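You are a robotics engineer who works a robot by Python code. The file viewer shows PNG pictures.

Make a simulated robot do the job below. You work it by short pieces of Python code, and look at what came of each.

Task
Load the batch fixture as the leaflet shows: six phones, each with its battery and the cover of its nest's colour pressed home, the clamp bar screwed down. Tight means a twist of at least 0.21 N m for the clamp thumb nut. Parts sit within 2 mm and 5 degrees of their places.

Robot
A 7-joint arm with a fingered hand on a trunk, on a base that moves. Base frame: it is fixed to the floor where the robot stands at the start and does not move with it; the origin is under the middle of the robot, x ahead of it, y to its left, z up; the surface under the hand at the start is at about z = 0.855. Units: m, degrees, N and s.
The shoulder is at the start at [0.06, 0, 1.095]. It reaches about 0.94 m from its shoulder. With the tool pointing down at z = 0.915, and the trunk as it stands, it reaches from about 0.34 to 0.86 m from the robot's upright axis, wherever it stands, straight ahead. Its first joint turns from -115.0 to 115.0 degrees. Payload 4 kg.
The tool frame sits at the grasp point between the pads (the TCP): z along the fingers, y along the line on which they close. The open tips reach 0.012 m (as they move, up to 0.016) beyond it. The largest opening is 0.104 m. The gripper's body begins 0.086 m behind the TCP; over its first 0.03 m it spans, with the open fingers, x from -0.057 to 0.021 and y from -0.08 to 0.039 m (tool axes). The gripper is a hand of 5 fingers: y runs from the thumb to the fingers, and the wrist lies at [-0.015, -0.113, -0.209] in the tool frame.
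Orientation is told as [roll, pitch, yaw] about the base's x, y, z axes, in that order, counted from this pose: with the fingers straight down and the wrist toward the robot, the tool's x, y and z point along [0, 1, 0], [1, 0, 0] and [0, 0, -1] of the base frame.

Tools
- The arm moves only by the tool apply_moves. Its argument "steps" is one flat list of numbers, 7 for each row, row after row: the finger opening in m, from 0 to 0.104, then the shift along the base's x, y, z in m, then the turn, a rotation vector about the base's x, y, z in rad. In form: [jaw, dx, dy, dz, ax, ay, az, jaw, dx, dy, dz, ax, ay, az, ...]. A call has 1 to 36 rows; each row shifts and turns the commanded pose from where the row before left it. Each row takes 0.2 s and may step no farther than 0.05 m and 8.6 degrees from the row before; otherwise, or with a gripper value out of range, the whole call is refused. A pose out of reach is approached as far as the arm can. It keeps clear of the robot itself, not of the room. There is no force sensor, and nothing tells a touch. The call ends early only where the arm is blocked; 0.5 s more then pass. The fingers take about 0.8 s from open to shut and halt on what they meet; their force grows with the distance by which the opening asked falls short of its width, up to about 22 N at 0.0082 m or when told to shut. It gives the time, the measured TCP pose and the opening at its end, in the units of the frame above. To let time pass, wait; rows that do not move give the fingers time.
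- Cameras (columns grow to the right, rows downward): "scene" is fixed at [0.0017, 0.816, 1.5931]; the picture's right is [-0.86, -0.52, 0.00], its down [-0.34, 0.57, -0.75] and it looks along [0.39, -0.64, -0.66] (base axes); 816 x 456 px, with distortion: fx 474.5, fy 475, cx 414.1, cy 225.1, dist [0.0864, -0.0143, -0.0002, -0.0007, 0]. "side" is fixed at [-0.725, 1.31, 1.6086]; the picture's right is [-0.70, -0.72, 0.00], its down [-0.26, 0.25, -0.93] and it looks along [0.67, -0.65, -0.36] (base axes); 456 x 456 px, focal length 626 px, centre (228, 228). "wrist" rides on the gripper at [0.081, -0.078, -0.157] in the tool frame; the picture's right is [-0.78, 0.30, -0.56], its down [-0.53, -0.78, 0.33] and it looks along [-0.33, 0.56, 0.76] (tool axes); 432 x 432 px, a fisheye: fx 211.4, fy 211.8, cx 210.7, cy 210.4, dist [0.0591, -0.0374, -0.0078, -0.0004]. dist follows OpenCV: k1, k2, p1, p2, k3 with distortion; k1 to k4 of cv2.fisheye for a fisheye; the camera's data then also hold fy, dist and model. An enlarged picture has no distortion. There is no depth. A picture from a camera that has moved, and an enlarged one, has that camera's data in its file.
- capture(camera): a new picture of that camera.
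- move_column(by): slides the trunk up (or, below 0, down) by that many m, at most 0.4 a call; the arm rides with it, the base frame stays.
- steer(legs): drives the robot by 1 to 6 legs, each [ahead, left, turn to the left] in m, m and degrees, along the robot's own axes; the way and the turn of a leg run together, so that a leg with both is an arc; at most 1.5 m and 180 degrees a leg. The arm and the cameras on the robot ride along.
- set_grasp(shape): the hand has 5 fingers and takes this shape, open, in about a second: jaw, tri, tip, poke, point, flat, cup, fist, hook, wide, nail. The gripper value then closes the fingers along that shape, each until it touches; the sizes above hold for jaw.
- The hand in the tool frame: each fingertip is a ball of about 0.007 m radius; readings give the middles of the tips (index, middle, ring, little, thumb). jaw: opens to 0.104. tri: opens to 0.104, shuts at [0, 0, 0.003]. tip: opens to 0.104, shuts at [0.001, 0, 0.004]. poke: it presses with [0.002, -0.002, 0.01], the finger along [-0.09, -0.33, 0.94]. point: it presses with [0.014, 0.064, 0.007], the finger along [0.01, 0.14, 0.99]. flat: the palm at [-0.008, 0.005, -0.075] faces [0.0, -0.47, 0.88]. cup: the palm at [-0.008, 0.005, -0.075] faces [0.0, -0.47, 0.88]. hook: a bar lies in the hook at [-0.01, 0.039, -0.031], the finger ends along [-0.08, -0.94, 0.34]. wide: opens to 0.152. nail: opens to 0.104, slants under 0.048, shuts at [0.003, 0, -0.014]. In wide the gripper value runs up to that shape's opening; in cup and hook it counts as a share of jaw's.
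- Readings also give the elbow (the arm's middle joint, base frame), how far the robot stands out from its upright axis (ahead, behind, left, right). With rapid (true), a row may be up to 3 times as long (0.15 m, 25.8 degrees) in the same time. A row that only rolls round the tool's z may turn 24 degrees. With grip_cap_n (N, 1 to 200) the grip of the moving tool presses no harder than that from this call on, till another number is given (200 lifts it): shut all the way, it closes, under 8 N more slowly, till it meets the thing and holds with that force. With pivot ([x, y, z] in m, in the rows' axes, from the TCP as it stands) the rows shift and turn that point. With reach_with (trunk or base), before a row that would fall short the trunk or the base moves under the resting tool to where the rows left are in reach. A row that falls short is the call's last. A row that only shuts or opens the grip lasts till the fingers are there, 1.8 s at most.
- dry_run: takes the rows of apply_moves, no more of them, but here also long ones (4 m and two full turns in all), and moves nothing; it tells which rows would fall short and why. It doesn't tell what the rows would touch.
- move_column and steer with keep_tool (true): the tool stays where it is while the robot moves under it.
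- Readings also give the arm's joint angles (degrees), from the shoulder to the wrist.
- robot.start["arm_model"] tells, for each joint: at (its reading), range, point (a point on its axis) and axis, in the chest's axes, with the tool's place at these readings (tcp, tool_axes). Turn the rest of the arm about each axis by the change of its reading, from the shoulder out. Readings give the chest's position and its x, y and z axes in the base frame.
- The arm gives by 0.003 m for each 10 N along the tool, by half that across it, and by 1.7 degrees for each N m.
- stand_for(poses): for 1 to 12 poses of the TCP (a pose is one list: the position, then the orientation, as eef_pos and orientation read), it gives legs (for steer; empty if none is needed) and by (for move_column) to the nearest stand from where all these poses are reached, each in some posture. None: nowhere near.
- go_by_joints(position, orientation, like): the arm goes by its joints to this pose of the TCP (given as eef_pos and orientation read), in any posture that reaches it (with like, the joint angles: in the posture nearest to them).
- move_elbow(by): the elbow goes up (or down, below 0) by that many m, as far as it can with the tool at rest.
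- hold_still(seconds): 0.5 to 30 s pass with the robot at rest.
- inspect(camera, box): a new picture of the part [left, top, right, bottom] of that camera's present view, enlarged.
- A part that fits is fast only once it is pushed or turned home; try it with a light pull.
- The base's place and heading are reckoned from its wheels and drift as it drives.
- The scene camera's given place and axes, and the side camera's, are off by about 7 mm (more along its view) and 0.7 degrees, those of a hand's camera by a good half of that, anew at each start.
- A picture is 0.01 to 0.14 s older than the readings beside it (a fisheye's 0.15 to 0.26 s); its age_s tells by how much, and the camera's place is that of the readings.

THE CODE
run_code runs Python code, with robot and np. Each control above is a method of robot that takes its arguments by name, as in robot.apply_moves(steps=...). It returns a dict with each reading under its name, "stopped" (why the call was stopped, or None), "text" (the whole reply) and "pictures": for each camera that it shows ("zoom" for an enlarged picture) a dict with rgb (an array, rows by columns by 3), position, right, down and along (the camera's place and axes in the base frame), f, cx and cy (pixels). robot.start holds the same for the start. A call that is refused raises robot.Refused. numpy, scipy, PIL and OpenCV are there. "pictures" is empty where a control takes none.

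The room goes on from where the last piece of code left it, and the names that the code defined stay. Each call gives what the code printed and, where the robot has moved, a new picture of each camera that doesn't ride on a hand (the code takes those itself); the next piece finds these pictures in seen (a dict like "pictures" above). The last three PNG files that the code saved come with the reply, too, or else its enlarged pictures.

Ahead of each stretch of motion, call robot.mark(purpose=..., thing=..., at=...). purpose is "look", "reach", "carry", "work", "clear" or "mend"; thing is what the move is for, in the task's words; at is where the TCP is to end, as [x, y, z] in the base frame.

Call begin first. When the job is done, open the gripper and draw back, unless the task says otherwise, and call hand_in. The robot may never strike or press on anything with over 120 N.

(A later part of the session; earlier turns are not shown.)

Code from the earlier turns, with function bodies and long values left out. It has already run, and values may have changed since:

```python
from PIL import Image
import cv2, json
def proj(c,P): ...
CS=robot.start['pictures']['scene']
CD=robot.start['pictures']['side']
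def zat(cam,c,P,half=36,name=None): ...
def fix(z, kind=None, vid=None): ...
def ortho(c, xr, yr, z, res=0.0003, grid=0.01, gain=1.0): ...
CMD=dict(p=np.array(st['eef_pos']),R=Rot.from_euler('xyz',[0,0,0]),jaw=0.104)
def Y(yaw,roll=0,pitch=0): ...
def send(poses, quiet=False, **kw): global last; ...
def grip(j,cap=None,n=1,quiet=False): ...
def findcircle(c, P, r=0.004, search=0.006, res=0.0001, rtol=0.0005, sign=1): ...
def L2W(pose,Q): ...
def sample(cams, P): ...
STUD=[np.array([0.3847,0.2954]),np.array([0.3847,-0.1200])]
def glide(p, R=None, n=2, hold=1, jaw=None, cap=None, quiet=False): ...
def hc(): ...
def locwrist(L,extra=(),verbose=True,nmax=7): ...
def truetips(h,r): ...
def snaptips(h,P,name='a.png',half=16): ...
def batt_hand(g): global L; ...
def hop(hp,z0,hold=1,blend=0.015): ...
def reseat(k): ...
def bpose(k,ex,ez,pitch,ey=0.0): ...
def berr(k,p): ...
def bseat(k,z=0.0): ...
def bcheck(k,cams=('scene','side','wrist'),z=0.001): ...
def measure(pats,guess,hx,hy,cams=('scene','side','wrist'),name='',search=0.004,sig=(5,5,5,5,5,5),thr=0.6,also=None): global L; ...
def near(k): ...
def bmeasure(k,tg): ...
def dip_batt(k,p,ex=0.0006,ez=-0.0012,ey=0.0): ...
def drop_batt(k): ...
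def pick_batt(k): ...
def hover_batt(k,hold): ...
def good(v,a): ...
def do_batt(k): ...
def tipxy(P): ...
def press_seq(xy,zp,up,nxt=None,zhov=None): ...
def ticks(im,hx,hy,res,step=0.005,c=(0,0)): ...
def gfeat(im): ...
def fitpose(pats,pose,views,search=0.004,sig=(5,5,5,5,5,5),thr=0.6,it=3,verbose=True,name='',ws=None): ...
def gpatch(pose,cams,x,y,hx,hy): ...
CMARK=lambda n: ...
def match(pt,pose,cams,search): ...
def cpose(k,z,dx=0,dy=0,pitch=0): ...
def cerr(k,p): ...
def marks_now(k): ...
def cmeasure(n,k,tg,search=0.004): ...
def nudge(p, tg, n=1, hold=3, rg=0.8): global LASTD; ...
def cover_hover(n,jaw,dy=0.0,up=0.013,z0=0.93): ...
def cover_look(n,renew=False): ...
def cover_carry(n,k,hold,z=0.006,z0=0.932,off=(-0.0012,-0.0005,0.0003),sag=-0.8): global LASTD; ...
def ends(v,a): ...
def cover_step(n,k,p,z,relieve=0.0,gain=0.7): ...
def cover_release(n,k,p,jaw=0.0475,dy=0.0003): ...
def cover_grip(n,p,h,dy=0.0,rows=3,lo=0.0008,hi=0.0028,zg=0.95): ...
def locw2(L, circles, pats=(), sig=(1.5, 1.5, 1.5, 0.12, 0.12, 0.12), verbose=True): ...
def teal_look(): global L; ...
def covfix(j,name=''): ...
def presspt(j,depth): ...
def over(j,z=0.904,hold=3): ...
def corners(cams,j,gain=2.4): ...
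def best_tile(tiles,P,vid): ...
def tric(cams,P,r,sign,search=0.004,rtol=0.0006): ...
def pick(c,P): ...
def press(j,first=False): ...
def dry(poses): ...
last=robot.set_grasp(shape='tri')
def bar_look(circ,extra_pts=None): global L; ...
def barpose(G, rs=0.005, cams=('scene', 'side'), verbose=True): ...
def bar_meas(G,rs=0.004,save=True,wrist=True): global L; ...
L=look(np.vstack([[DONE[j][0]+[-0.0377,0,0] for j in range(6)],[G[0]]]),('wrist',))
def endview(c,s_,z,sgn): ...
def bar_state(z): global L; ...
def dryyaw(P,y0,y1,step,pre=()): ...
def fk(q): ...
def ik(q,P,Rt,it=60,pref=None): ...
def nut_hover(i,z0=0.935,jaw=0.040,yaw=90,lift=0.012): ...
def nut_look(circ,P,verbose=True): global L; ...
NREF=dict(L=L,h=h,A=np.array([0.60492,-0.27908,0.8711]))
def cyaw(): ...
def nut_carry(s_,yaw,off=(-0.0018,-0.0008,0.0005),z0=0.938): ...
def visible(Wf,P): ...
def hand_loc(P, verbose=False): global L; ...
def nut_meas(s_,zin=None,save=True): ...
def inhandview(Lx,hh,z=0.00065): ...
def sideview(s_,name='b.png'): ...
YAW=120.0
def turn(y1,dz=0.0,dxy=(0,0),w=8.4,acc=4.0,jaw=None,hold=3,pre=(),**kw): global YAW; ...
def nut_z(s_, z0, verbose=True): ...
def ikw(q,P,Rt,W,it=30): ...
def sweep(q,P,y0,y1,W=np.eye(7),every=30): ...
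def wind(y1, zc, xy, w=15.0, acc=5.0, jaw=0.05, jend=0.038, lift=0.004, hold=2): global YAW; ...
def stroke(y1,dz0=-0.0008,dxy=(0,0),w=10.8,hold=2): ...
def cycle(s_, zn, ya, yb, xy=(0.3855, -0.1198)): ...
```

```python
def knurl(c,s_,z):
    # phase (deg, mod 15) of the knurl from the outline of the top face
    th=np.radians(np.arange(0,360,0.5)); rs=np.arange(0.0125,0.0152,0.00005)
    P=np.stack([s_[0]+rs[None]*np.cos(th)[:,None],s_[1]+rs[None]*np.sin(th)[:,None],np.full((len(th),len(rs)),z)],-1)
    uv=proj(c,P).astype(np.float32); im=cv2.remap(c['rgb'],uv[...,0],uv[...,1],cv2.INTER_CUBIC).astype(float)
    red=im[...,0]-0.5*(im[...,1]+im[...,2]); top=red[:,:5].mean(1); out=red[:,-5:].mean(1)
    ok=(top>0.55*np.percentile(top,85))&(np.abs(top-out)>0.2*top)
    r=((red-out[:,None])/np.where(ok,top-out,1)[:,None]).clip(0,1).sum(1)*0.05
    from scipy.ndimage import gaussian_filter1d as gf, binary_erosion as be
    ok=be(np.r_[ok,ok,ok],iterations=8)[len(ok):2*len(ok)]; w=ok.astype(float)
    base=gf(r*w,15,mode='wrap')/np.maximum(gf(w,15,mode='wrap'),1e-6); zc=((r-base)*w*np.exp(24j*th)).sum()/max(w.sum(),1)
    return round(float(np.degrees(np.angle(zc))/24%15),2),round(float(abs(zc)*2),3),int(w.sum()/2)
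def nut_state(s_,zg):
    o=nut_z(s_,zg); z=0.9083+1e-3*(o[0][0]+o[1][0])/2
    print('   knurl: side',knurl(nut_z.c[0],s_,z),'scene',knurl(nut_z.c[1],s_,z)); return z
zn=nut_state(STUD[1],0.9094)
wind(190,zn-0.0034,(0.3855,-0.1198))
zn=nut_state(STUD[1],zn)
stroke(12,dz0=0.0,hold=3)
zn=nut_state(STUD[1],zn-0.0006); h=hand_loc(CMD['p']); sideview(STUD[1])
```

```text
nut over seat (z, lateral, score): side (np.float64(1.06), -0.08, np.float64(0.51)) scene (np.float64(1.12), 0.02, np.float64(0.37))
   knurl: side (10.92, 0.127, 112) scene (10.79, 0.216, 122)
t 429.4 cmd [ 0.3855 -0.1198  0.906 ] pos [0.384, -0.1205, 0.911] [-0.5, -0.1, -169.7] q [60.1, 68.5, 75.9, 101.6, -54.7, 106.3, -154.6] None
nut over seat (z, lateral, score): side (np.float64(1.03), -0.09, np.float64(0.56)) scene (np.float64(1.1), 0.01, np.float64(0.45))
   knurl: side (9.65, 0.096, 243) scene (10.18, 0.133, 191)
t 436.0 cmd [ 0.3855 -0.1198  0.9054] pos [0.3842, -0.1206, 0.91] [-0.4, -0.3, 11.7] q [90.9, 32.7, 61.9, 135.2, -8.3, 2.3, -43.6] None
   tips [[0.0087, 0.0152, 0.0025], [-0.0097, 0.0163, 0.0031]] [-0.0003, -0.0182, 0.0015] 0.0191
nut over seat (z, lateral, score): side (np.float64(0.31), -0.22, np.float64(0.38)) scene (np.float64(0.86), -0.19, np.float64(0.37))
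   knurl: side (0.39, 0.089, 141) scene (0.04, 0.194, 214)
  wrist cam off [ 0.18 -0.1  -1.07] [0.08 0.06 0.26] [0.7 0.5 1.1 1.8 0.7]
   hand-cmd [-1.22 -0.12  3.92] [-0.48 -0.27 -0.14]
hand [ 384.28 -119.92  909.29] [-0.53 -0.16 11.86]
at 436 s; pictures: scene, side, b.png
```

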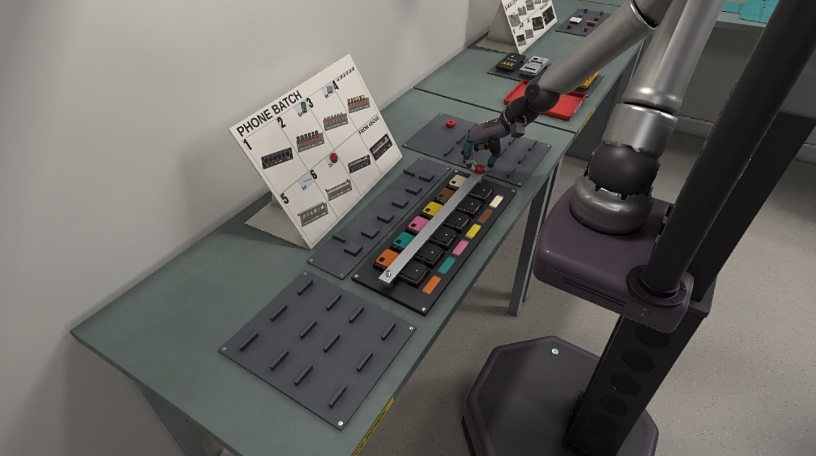

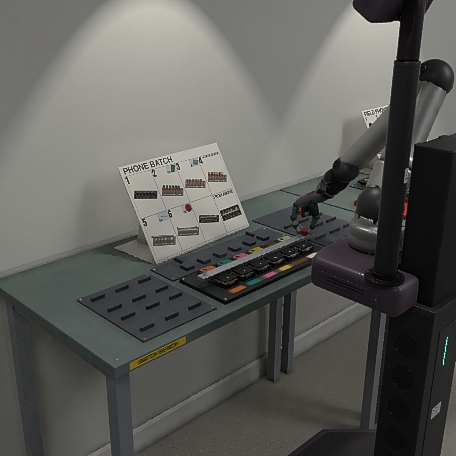

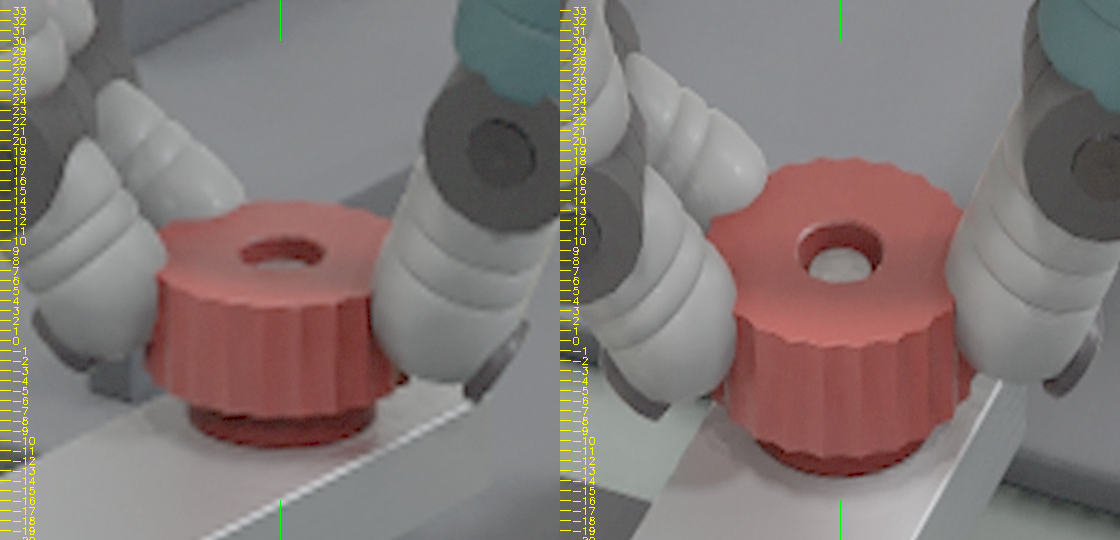

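```python
NS=[]
def nut_prof(s_):
    # sub-pixel heights of the top face's far edge and of the collar's lower edge, in both fixed cameras
    out=[]; cs=[]
    for cam,C in (('side',CD),('scene',CS)):
        c_=fix(zat(cam,fix(C),np.r_[s_,0.905],12),cam); cs.append(c_); d=np.r_[s_,0.9]-c_['position']; pose=(np.r_[s_,0.9],Y(np.degrees(np.arctan2(d[1],d[0]))))
        tn=-d[2]/np.linalg.norm(d[:2]); us=np.arange(-0.0037,0.0037,0.0001); zs=np.arange(-0.02,0.03,0.00005); Z,U=np.meshgrid(zs,us,indexing='ij'); o=[]
        for R_,sg in ((0.0138,1),(0.0094,-1)):
            im,_=sample([c_],L2W(pose,np.stack([sg*np.sqrt(R_**2-U**2),U,Z],-1))); im=im.astype(float).mean(1)
            ch=(im[:,0]-0.5*(im[:,1]+im[:,2])); ch2=ch/(im.sum(1)+20); m=np.where(ch2>0.6*np.percentile(ch2[ch2>0.05],40))[0]; i=m.max() if sg>0 else m.min()
            g=np.abs(np.gradient(im[:,0] if sg>0 else im[:,1]))[i-16:i+17]**2; o.append(round(float((g*zs[i-16:i+17]).sum()/g.sum()*1e3),2))
        out.append(o)
    z=0.9+1e-3*(out[0][0]+out[1][0])/2; k=[knurl(c_,s_,z) for c_ in cs]
    print('top/bottom edge: side',out[0],'scene',out[1],' knurl',k[0][0],k[1][0]); NS.append((YAW,cs,out,k)); return z
nut_prof(STUD[1])
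turn(-10,dz=0.0,w=6.0,acc=3.0,hold=3)
nut_prof(STUD[1]); h=hand_loc(CMD['p']); sideview(STUD[1])
```

```text
top/bottom edge: side [8.69, -7.25] scene [8.89, -7.15]  knurl 0.14 14.99
t 437.8 cmd [ 0.3855 -0.1198  0.9054] pos [0.3837, -0.1208, 0.91] [-0.3, -0.3, -10.2] q [71.0, 20.0, 45.6, 140.1, 9.4, -9.9, -31.4] None
   tips [[0.0085, 0.0156, 0.0034], [-0.0097, 0.0163, 0.0031]] [-0.0003, -0.0182, 0.0015] 0.0191
top/bottom edge: side [7.77, -7.26] scene [8.89, -7.2]  knurl 9.24 8.78
  wrist cam off [ 0.59 -0.55  0.11] [ 0.05 -0.05  0.14] [0.8 1.  0.8 0.5 0.5 0.2]
   hand-cmd [-1.7  -0.1   3.92] [-0.53 -0.05 -0.18]
hand [ 383.8 -119.9  909.3] [ -0.51  -0.14 -10.18]
at 438 s; pictures: scene, side, b.png
```

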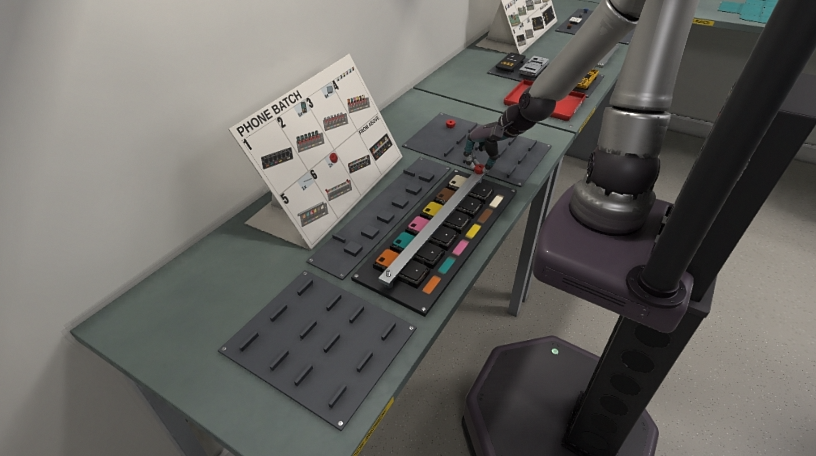

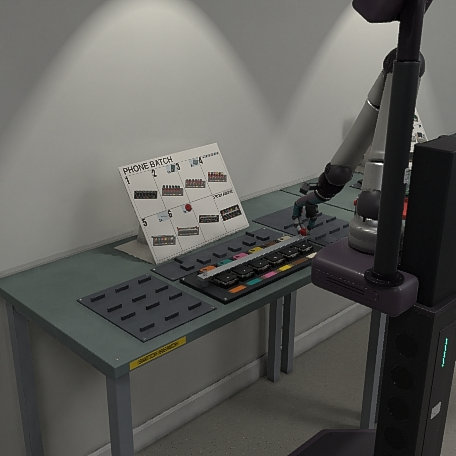

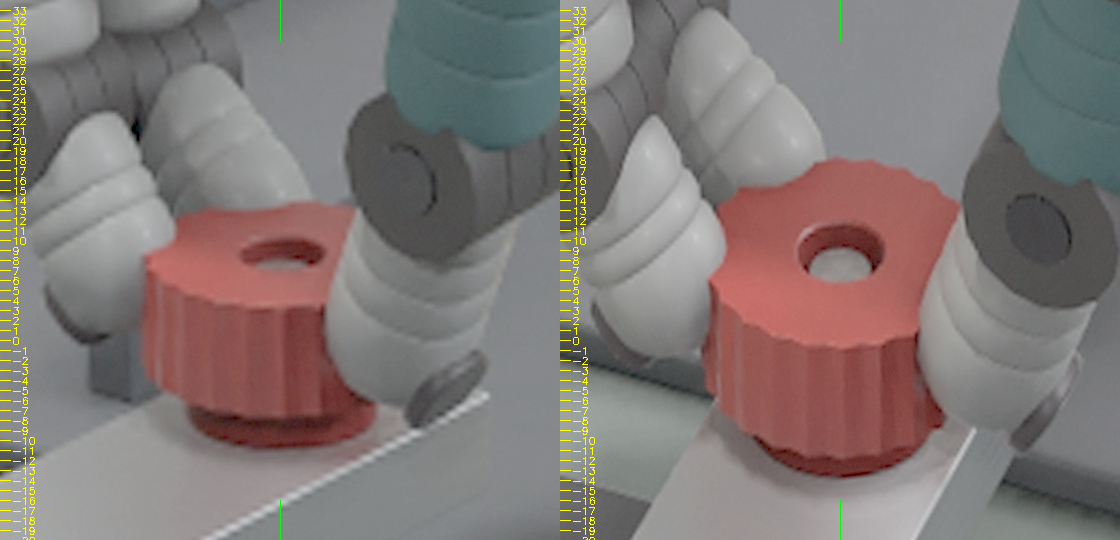

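```python
turn(-45,dz=0.0,w=7.0,acc=3.5,hold=3)
nut_prof(STUD[1]); h=hand_loc(CMD['p']); sideview(STUD[1])
```

```text
t 439.7 cmd [ 0.3855 -0.1198  0.9054] pos [0.3846, -0.1195, 0.9098] [-0.2, -0.3, -44.8] q [28.6, 15.0, 17.8, 140.2, 72.3, -24.6, -45.7] None
   tips [[0.0085, 0.0156, 0.0034], [-0.0092, 0.0165, 0.0038]] [-0.0008, -0.018, 0.0022] 0.0191
top/bottom edge: side [-11.19, -7.23] scene [7.69, -7.22]  knurl 10.62 9.98
  wrist cam off [ 0.55 -0.07 -0.38] [-0.03  0.02  0.02] [1.  0.4 0.4 0.4 0.2]
   hand-cmd [-1.14  1.24  4.32] [-0.46  0.04  0.15]
hand [ 384.36 -118.56  909.69] [ -0.36  -0.29 -44.85]
at 440 s; pictures: scene, side, b.png
```

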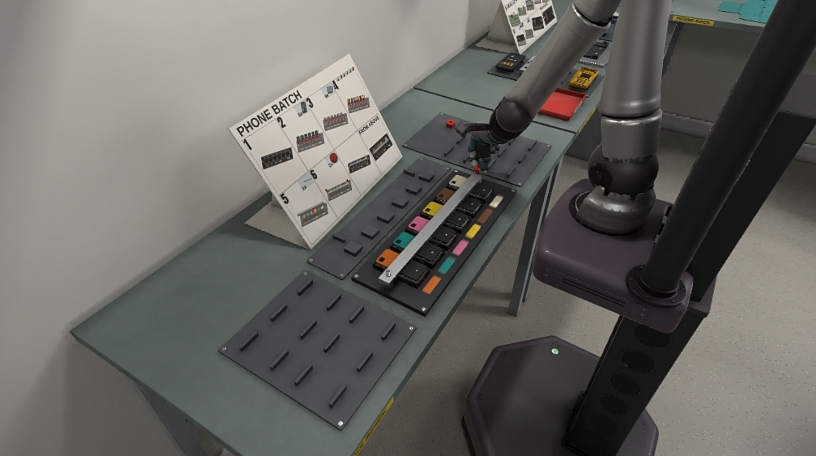

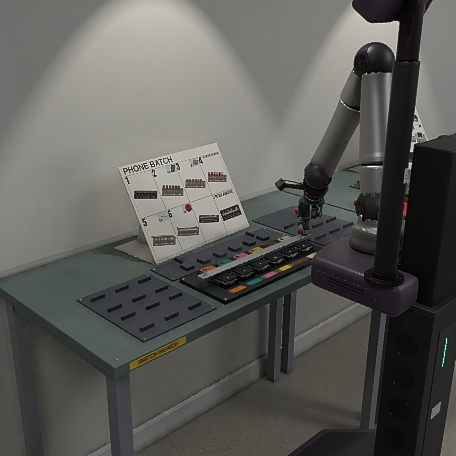

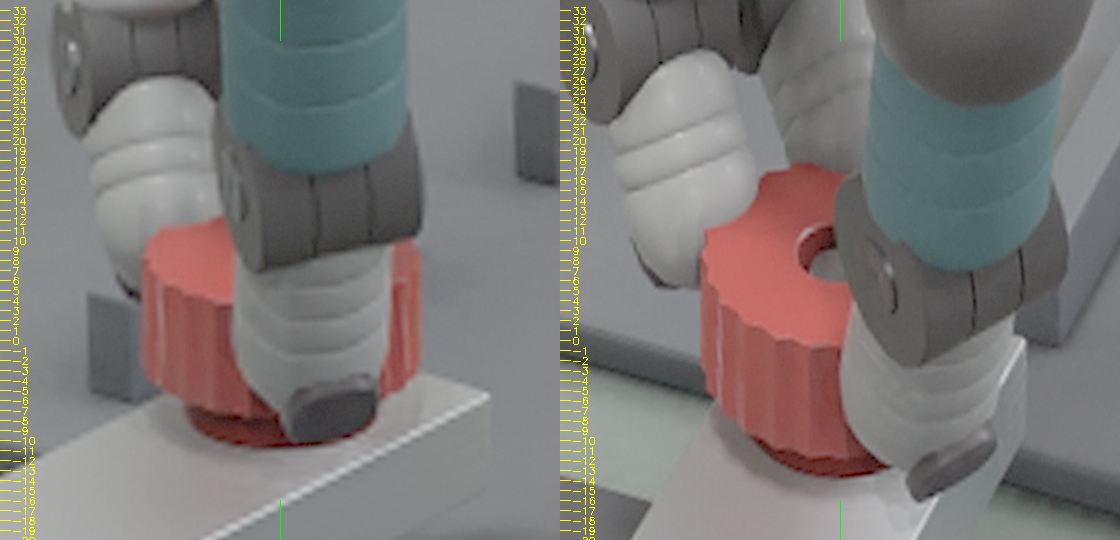

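```python
for y_,cs,_,_ in NS: print(y_,[knurl(c_,STUD[1],0.9088) for c_ in cs])
def unroll(c_,s_,z0=0.8975,z1=0.9095,R_=0.0138):
    d=np.r_[s_,0.9]-c_['position']; a0=np.degrees(np.arctan2(-d[1],-d[0])); th=np.radians(a0+np.arange(-75,75,0.125)); zs=np.arange(z1,z0,-0.0001)
    P=np.stack([s_[0]+R_*np.cos(th)[None]+0*zs[:,None],s_[1]+R_*np.sin(th)[None]+0*zs[:,None],zs[:,None]+0*th[None]],-1)
    im,_=sample([c_],P); return (255*(im.clip(0,255)/255)**(1/1.6)).astype(np.uint8)
Image.fromarray(np.vstack([unroll(x[1][1],STUD[1]) for x in NS]+[unroll(x[1][0],STUD[1]) for x in NS])).save('a.png')
Image.fromarray(np.hstack([inhandview(NREF['L'],NREF['h']),inhandview(L,h,z=-0.0008)])).save('b.png')
```

```text
12 [(0.15, 0.096, 175), (14.99, 0.205, 216)]
-10 [(11.05, 0.063, 105), (8.53, 0.2, 198)]
-45 [(12.13, 0.079, 99), (9.87, 0.141, 101)]
at 440 s; pictures: a.png, b.png
```

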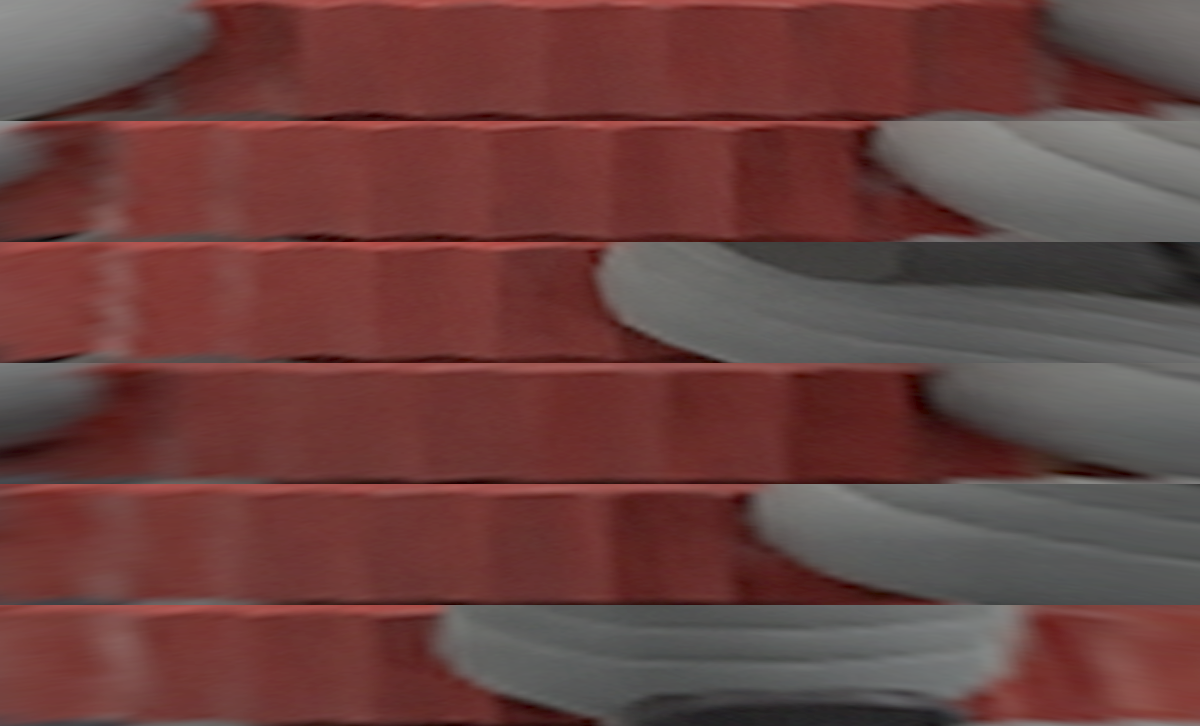

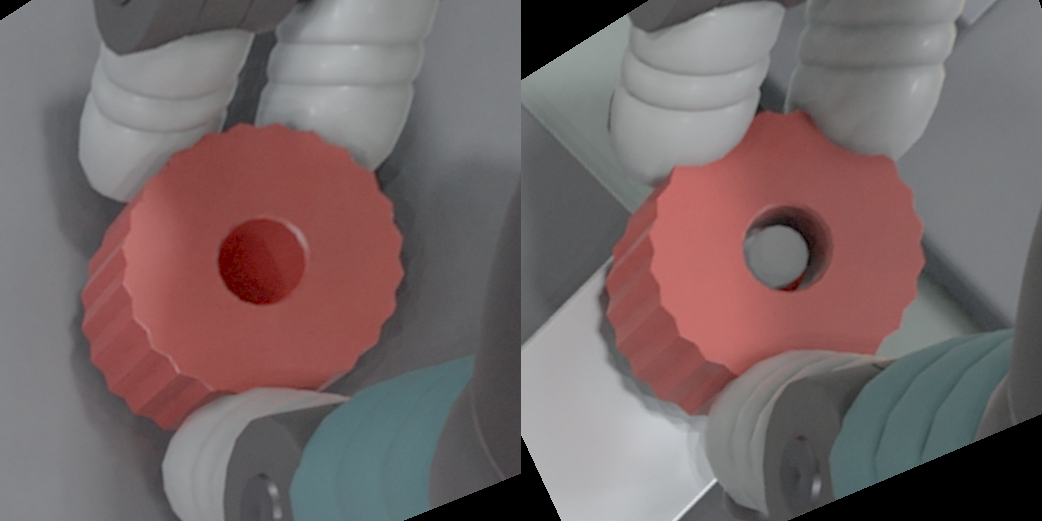

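```python
h_loaded=h; print(last['eef_pos'],last['orientation'],last['joint angles'],last['chest position'] if 'chest position' in last else '')
send([(CMD['p'],CMD['R'],0.036)]*3,quiet=True)
print(last['eef_pos'],last['orientation'],last['joint angles'],last['fingertips'])
h=hand_loc(CMD['p']); print('relaxed by',((h[0]-h_loaded[0])*1e3).round(2),(h[1]*h_loaded[1].inv()).as_rotvec(degrees=True).round(2))
nut_prof(STUD[1]); print([knurl(c_,STUD[1],0.9088) for c_ in NS[-1][1]]); sideview(STUD[1])
Image.fromarray(np.vstack([unroll(x[1][1],STUD[1]) for x in NS[-3:]])).save('a.png')
```

```text
[0.3846, -0.1195, 0.9098] [-0.2, -0.3, -44.8] [28.6, 15.0, 17.8, 140.2, 72.3, -24.6, -45.7] [0.0018, -0.0006, 1.0969]
[0.3851, -0.1195, 0.9097] [-0.2, -0.3, -44.9] [28.6, 15.1, 17.7, 140.1, 72.5, -24.6, -45.9] [[0.0087, 0.0255, 0.0035], [-0.0084, 0.0246, 0.004], [-0.0243, -0.0074, -0.0552], [-0.0373, -0.0083, -0.0618], [-0.0009, -0.0266, 0.0032]]
  wrist cam off [ 0.61  0.62 -0.76] [-0.01 -0.02 -0.12] [1.1 0.4 0.4 0.5 0.3]
   hand-cmd [-0.91  2.08  4.52] [-0.44  0.11  0.06]
hand [ 384.59 -117.72  909.89] [ -0.39  -0.24 -44.94]
relaxed by [0.23 0.84 0.2 ] [ 0.01  0.06 -0.09]
Traceback (most recent call last):
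  File "code185", line 5, in <module>
    nut_prof(STUD[1]); print([knurl(c_,STUD[1],0.9088) for c_ in NS[-1][1]]); sideview(STUD[1])
    ~~~~~~~~^^^^^^^^^
  File "code182", line 10, in nut_prof
    ch=(im[:,0]-0.5*(im[:,1]+im[:,2])); ch2=ch/(im.sum(1)+20); m=np.where(ch2>0.6*np.percentile(ch2[ch2>0.05],40))[0]; i=m.max() if sg>0 else m.min()
                                                                                  ~~~~~~~~~~~~~^^^^^^^^^^^^^^^^^^
IndexError: index -1 is out of bounds for axis 0 with size 0
at 442 s; pictures: scene, side, 2684_zoom.png, 2685_zoom.png, 2686_zoom.png
```

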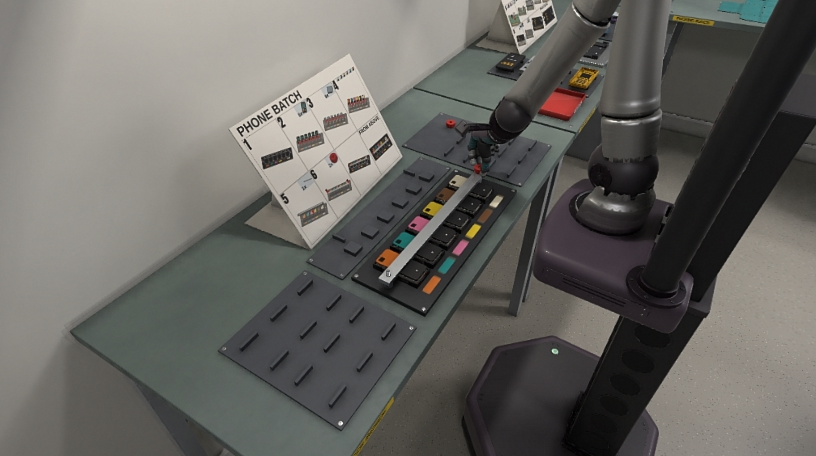

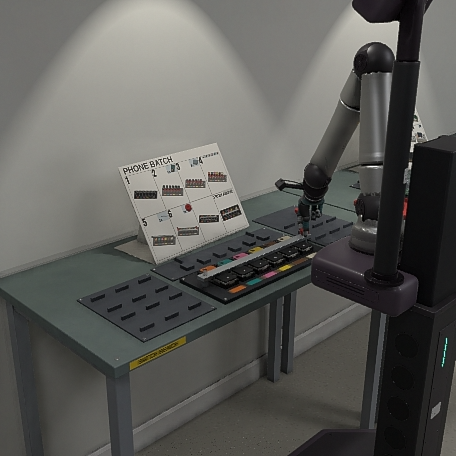

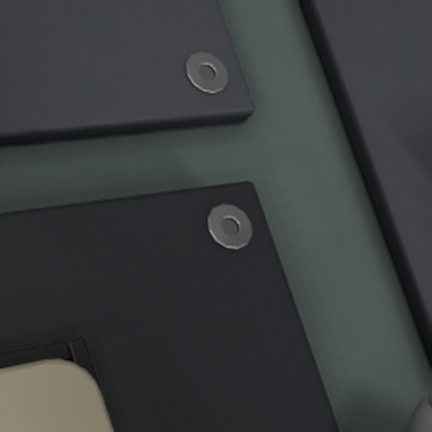

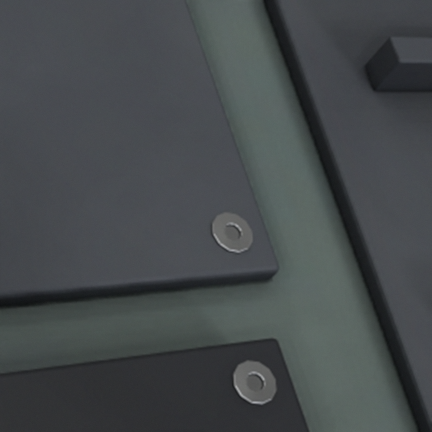

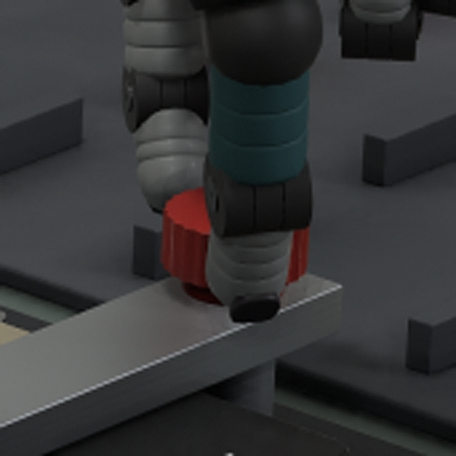

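```python
CMD['p']=CMD['p']+[0,0,0.004]
def ridge(c_,s_):
    # phase (deg, mod 15) of the knurl from the shading of its side
    im=unroll(c_,s_,0.8995,0.9068).astype(float); red=(im[...,0]-0.5*(im[...,1]+im[...,2]))/(im.sum(2)+20); ok=(red>0.14).all(0)
    from scipy.ndimage import gaussian_filter1d as gf, binary_erosion as be
    ok=be(ok,iterations=25); ok[:170]=ok[-170:]=False
    g=gf(np.log(im[...,0].mean(0)+5),4,order=1); d=np.r_[s_,0.9]-c_['position']; th=np.degrees(np.arctan2(-d[1],-d[0]))+np.arange(-75,75,0.125)
    e=np.minimum(g,0)**2*ok; zc=(e*np.exp(24j*np.radians(th))).sum()/max(e.sum(),1e-12)
    return round(float(np.degrees(np.angle(zc))/24%15),1),round(float(abs(zc)),2),int(ok.sum()/8)
def nut_ang(s_):
    cs=[fix(zat(cam,fix(C),np.r_[s_,0.905],12),cam) for cam,C in (('side',CD),('scene',CS))]; NS.append((YAW,cs,None,None))
    print('yaw',YAW,'ridges: side',ridge(cs[0],s_),'scene',ridge(cs[1],s_),' outline: scene',knurl(cs[1],s_,0.9088))
for y_,cs,_,_ in NS: print(y_,[ridge(c_,STUD[1]) for c_ in cs])
nut_ang(STUD[1])
c=CMD['p']+[0,-0.0012,-0.0034]
glide(c,n=2,hold=1,quiet=True); grip(0.0,cap=200,quiet=True); print(last['fingertips'],last['gripper_width'])
nut_ang(STUD[1]); h0=hand_loc(CMD['p'])
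turn(-82,dz=0.0,w=7.0,acc=3.5,hold=0)
h=hand_loc(CMD['p']); nut_ang(STUD[1]); sideview(STUD[1])
Image.fromarray(np.vstack([unroll(x[1][1],STUD[1]) for x in NS[-4:]]+[unroll(x[1][0],STUD[1]) for x in NS[-4:]])).save('a.png')
```

```text
12 [(0.8, 0.93, 91), (0.7, 0.93, 97)]
-10 [(8.9, 0.93, 68), (8.6, 0.94, 84)]
-45 [(9.8, 0.91, 29), (9.4, 0.87, 50)]
yaw -45 ridges: side (10.3, 0.85, 27) scene (9.5, 0.88, 58)  outline: scene (9.9, 0.181, 193)
[[0.0096, 0.0155, 0.0034], [-0.0089, 0.0163, 0.0041], [-0.0257, -0.0069, -0.0611], [-0.0363, -0.0071, -0.0666], [-0.0003, -0.0179, 0.0024]] 0.0202
yaw -45 ridges: side (10.4, 0.91, 30) scene (10.1, 0.88, 51)  outline: scene (10.13, 0.171, 156)
  wrist cam off [-0.01 -0.3  -1.82] [0.   0.01 0.04] [1.3 0.6 0.4 0.6 0.3]
   hand-cmd [-1.42  1.52 -0.53] [-0.45  0.06  0.16]
hand [ 384.08 -119.48  905.44] [ -0.36  -0.27 -44.84]
t 446.7 cmd [ 0.3855 -0.121   0.906 ] pos [0.3858, -0.1212, 0.9061] [-0.3, -0.2, -81.6] q [20.3, 22.2, 20.2, 130.3, 110.2, -47.6, -42.3] None
   tips [[0.0102, 0.0142, 0.0033], [-0.0089, 0.0163, 0.0041]] [-0.0027, -0.0179, 0.0023] 0.0196
  wrist cam off [ 0.37 -0.61 -0.41] [-0.06  0.01  0.31] [0.4 0.5 0.4 0.5]
   hand-cmd [-0.16  1.51 -0.33] [-0.14  0.47  0.67]
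hand [ 385.34 -119.49  905.64] [ -0.49  -0.07 -81.33]
yaw -82 ridges: side (6.2, 0.87, 46) scene (5.1, 0.94, 26)  outline: scene (14.26, 0.141, 94)
at 447 s; pictures: scene, side, b.png, a.png
```

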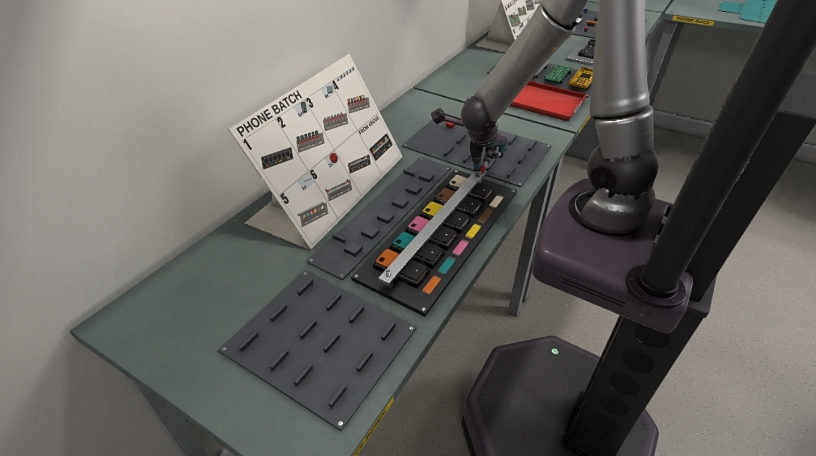

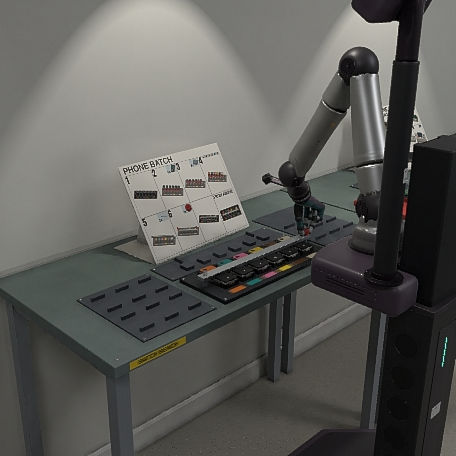

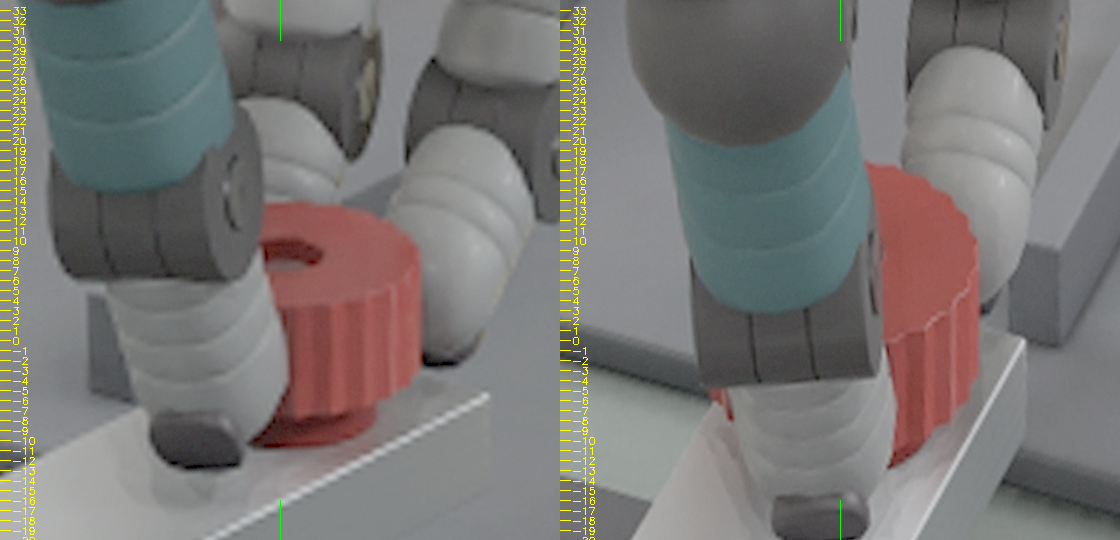

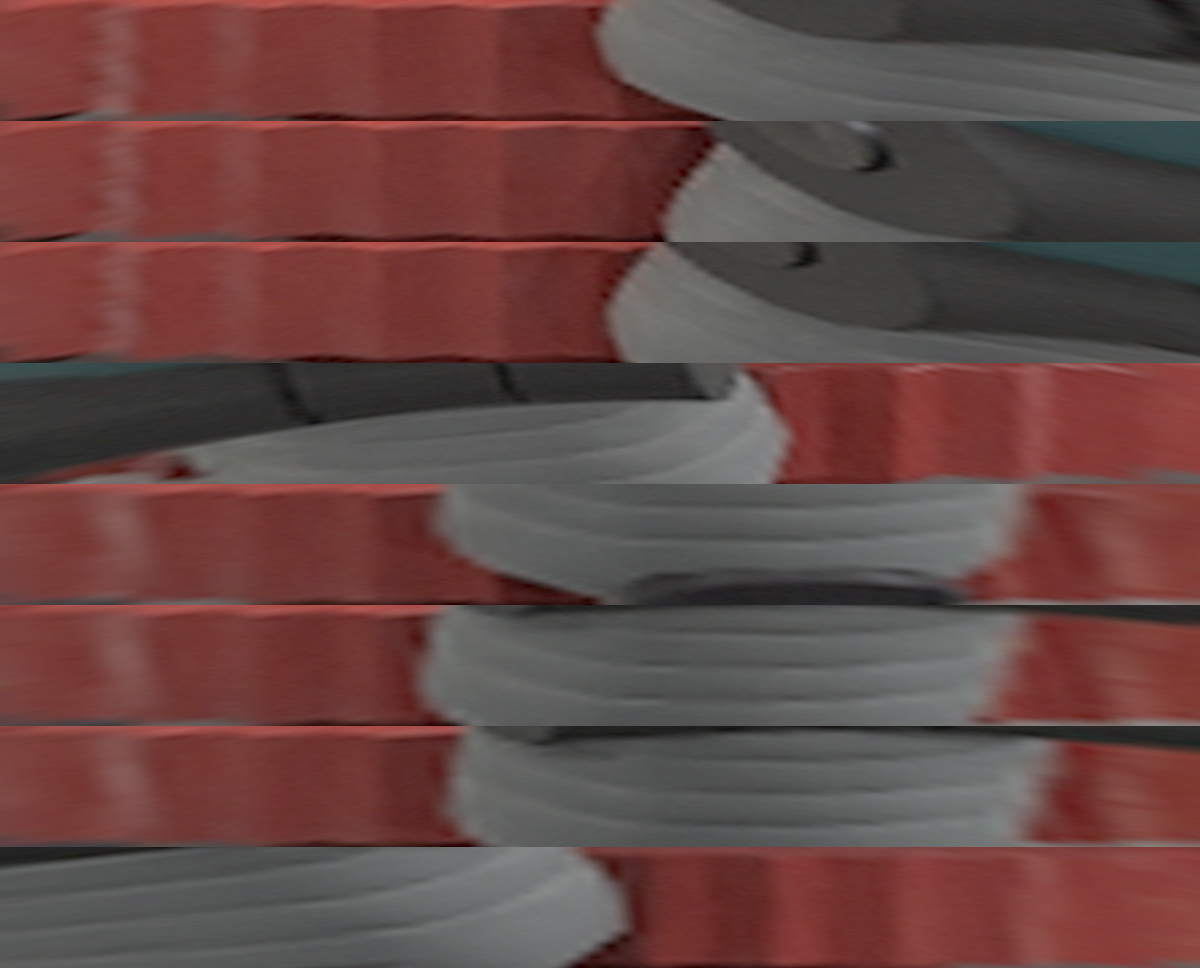

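```python
def wrist_knurl(s_,z=0.9088):
    c=L['wloc'][0]; A,rr,s=findcircle(c,np.r_[s_,z],0.0042,0.002,sign=-1,rtol=0.0002); k_=knurl(c,A[:2],z)
    print('   wrist: hole off',((A[:2]-s_)*1e3).round(2),round(s,2),'knurl',k_); return ortho(c,(s_[0]-0.022,s_[0]+0.022),(s_[1]-0.022,s_[1]+0.022),z,0.0001,0,1.8)[:438,:438]
i1=wrist_knurl(STUD[1])
turn(-102,dz=0.0,w=7.0,acc=3.5,hold=0)
h=hand_loc(CMD['p']); nut_ang(STUD[1]); sideview(STUD[1]); i2=wrist_knurl(STUD[1])
Image.fromarray(np.hstack([i1,i2])).save('c.png')
Image.fromarray(np.vstack([unroll(x[1][1],STUD[1]) for x in NS[-2:]]+[unroll(x[1][0],STUD[1]) for x in NS[-2:]])).save('a.png')
```

```text
wrist: hole off [0.3  0.25] 0.56 knurl (14.97, 0.169, 253)
t 447.9 cmd [ 0.3855 -0.121   0.906 ] pos [0.386, -0.1215, 0.906] [-0.3, -0.3, -101.2] q [18.8, 26.4, 20.2, 123.3, 123.2, -57.8, -35.8] None
   tips [[0.0087, 0.0155, 0.0032], [-0.0089, 0.0163, 0.0041]] [-0.0014, -0.0191, 0.002] 0.0195
  wrist cam off [-0.42  1.28  0.4 ] [0.22 0.06 1.72] [0.4 0.6 0.3]
   hand-cmd [ 0.37  0.86 -0.58] [0.13 0.56 2.41]
hand [ 385.87 -120.14  905.39] [ -0.57   0.02 -99.59]
yaw -102 ridges: side (3.7, 0.82, 74) scene (2.2, 0.89, 59)  outline: scene (10.76, 0.162, 146)
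   wrist: hole off [ 0.68 -0.17] 0.69 knurl (12.53, 0.172, 235)
at 448 s; pictures: scene, side, b.png, c.png, a.png
```

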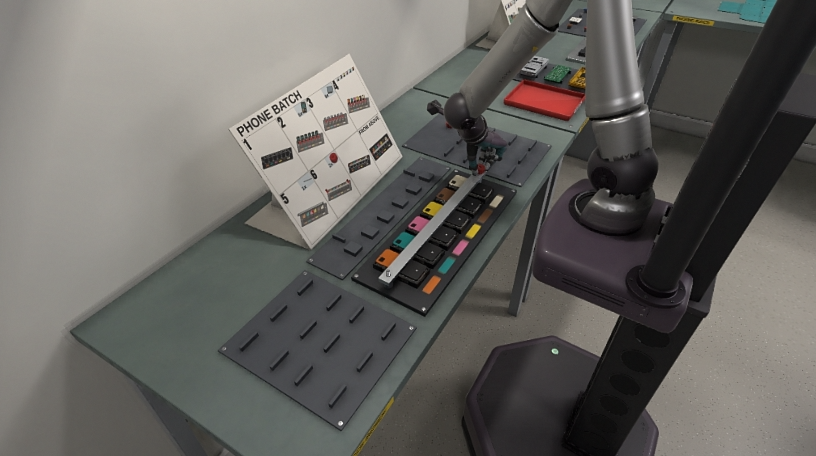

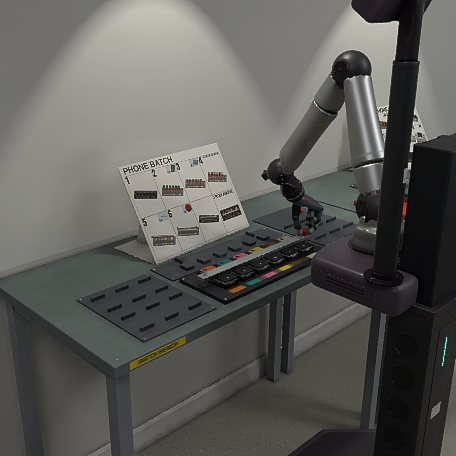

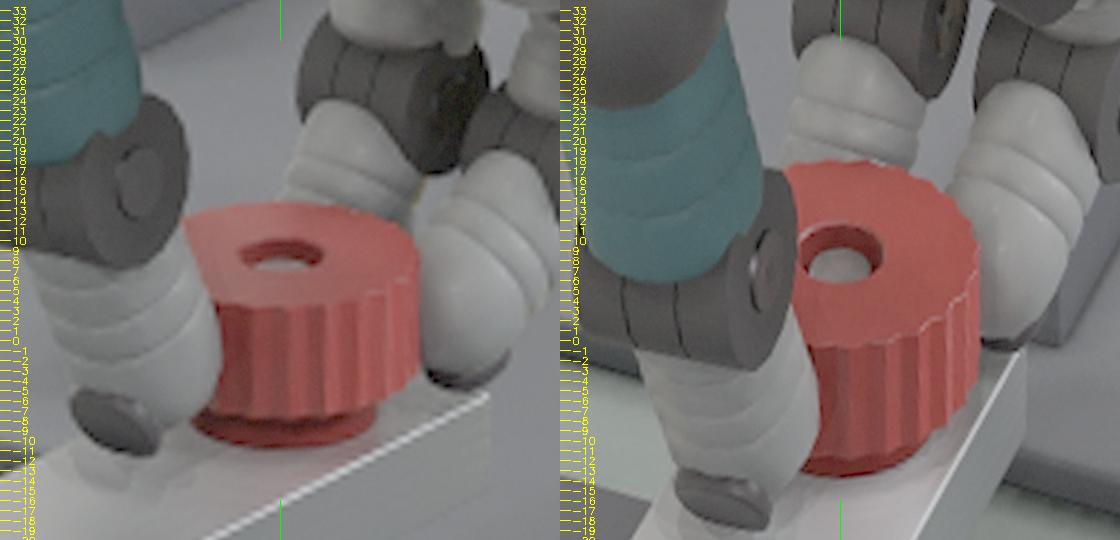

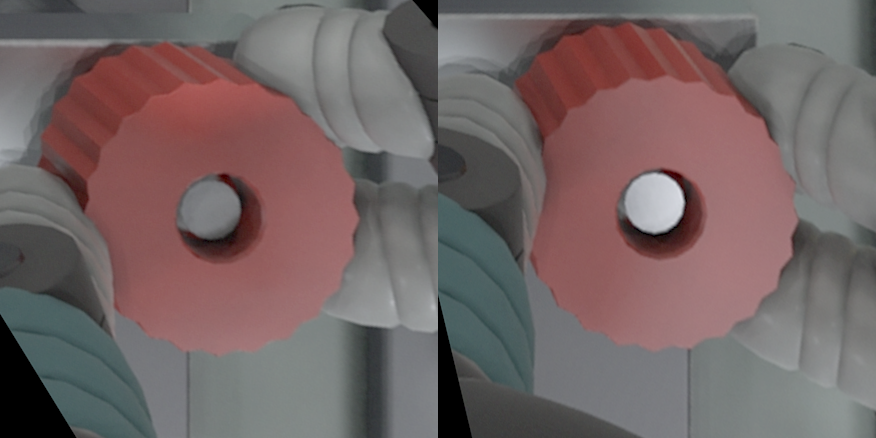

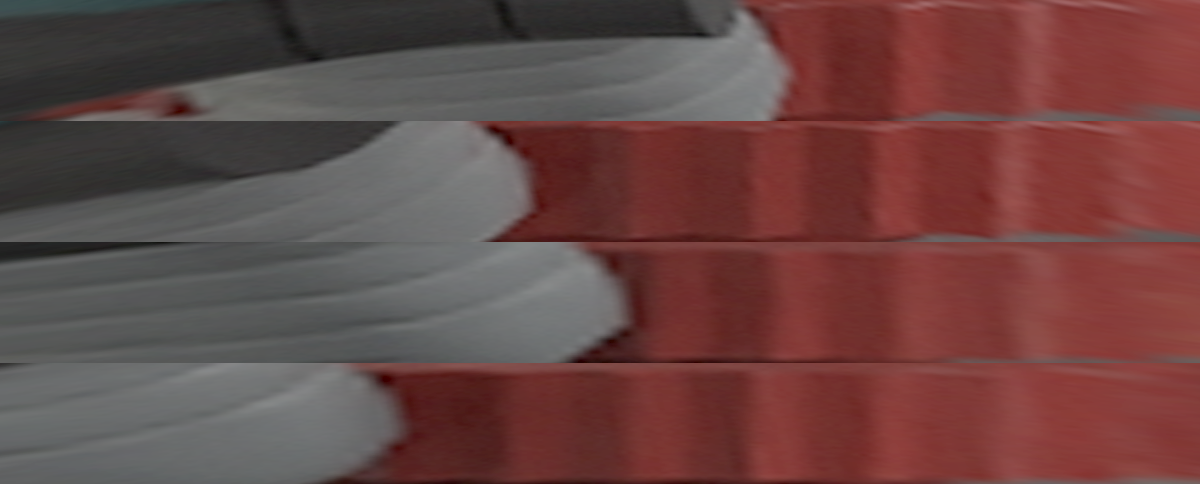

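```python
def bottom(c_,s_,u0=-0.003,u1=0.006):
    d=np.r_[s_,0.9]-c_['position']; pose=(np.r_[s_,0.9],Y(np.degrees(np.arctan2(d[1],d[0])))); us=-np.arange(u0,u1,0.0001); zs=np.arange(-0.0085,-0.006,0.00002); Z,U=np.meshgrid(zs,us,indexing='ij')
    im,_=sample([c_],L2W(pose,np.stack([-np.sqrt(0.0094**2-U**2),U,Z],-1))); g=im[...,1].astype(float); lo=g[-15:].mean(0); hi=g[:15].mean(0); ok=(hi-lo>8)&(im[-15:,:,0].mean(0)>1.5*lo)
    f=((g-lo)/np.where(ok,hi-lo,1)).clip(-0.3,1.3).sum(0)*0.02-8.5
    return (round(float(np.median(f[ok])),3),int(ok.sum())) if ok.any() else None
for y_,cs,_,_ in NS: print(y_,[bottom(c_,STUD[1]) for c_ in cs])
h1=hand_loc(CMD['p']); nut_ang(STUD[1]); i1=wrist_knurl(STUD[1])
turn(-109,dz=0.0,w=4.0,acc=3.5,hold=3)
h=hand_loc(CMD['p']); nut_ang(STUD[1]); i2=wrist_knurl(STUD[1]); print([bottom(c_,STUD[1]) for c_ in NS[-1][1]])
Image.fromarray(np.hstack([i1,i2])).save('c.png')
Image.fromarray(np.vstack([unroll(x[1][1],STUD[1]) for x in NS[-2:]]+[unroll(x[1][0],STUD[1]) for x in NS[-2:]])).save('a.png')
```

```text
12 [(-7.491, 90), (-7.349, 90)]
-10 [(-7.46, 90), (-7.368, 90)]
-45 [(-7.339, 42), (-7.364, 71)]
-45 [(-7.29, 6), (-7.304, 51)]
-45 [(-7.344, 12), (-7.363, 41)]
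-82 [(-7.35, 86), (-7.395, 9)]
-102 [(-7.414, 90), (-7.386, 90)]
  wrist cam off [-0.42  1.28  0.4 ] [0.22 0.06 1.72] [0.4 0.6 0.3]
   hand-cmd [ 0.37  0.85 -0.58] [0.13 0.56 2.41]
hand [ 385.87 -120.15  905.39] [ -0.57   0.02 -99.59]
yaw -102 ridges: side (3.6, 0.83, 74) scene (2.2, 0.89, 59)  outline: scene (10.81, 0.159, 146)
   wrist: hole off [ 0.69 -0.17] 0.69 knurl (12.46, 0.17, 235)
t 449.0 cmd [ 0.3855 -0.121   0.906 ] pos [0.3854, -0.1206, 0.9074] [-0.3, -0.3, -108.5] q [18.4, 27.9, 19.9, 120.5, 127.5, -61.4, -33.1] None
   tips [[0.0087, 0.0155, 0.0032], [-0.0089, 0.0163, 0.0041]] [-0.001, -0.0175, 0.0021] 0.0195
  wrist cam off [ 0.74 -0.32 -0.84] [-0.01 -0.06  0.11] [0.1 0.2 0.1]
   hand-cmd [ 0.78  1.16 -0.19] [-0.17  0.45  0.58]
hand [ 386.28 -119.84  905.78] [  -0.37   -0.3  -108.42]
yaw -109 ridges: side (13.9, 0.87, 83) scene (12.7, 0.9, 68)  outline: scene (6.03, 0.154, 164)
   wrist: hole off [0.67 0.09] 0.67 knurl (6.41, 0.171, 247)
[(-7.431, 90), (-7.394, 90)]
at 449 s; pictures: scene, side, c.png, a.png
```

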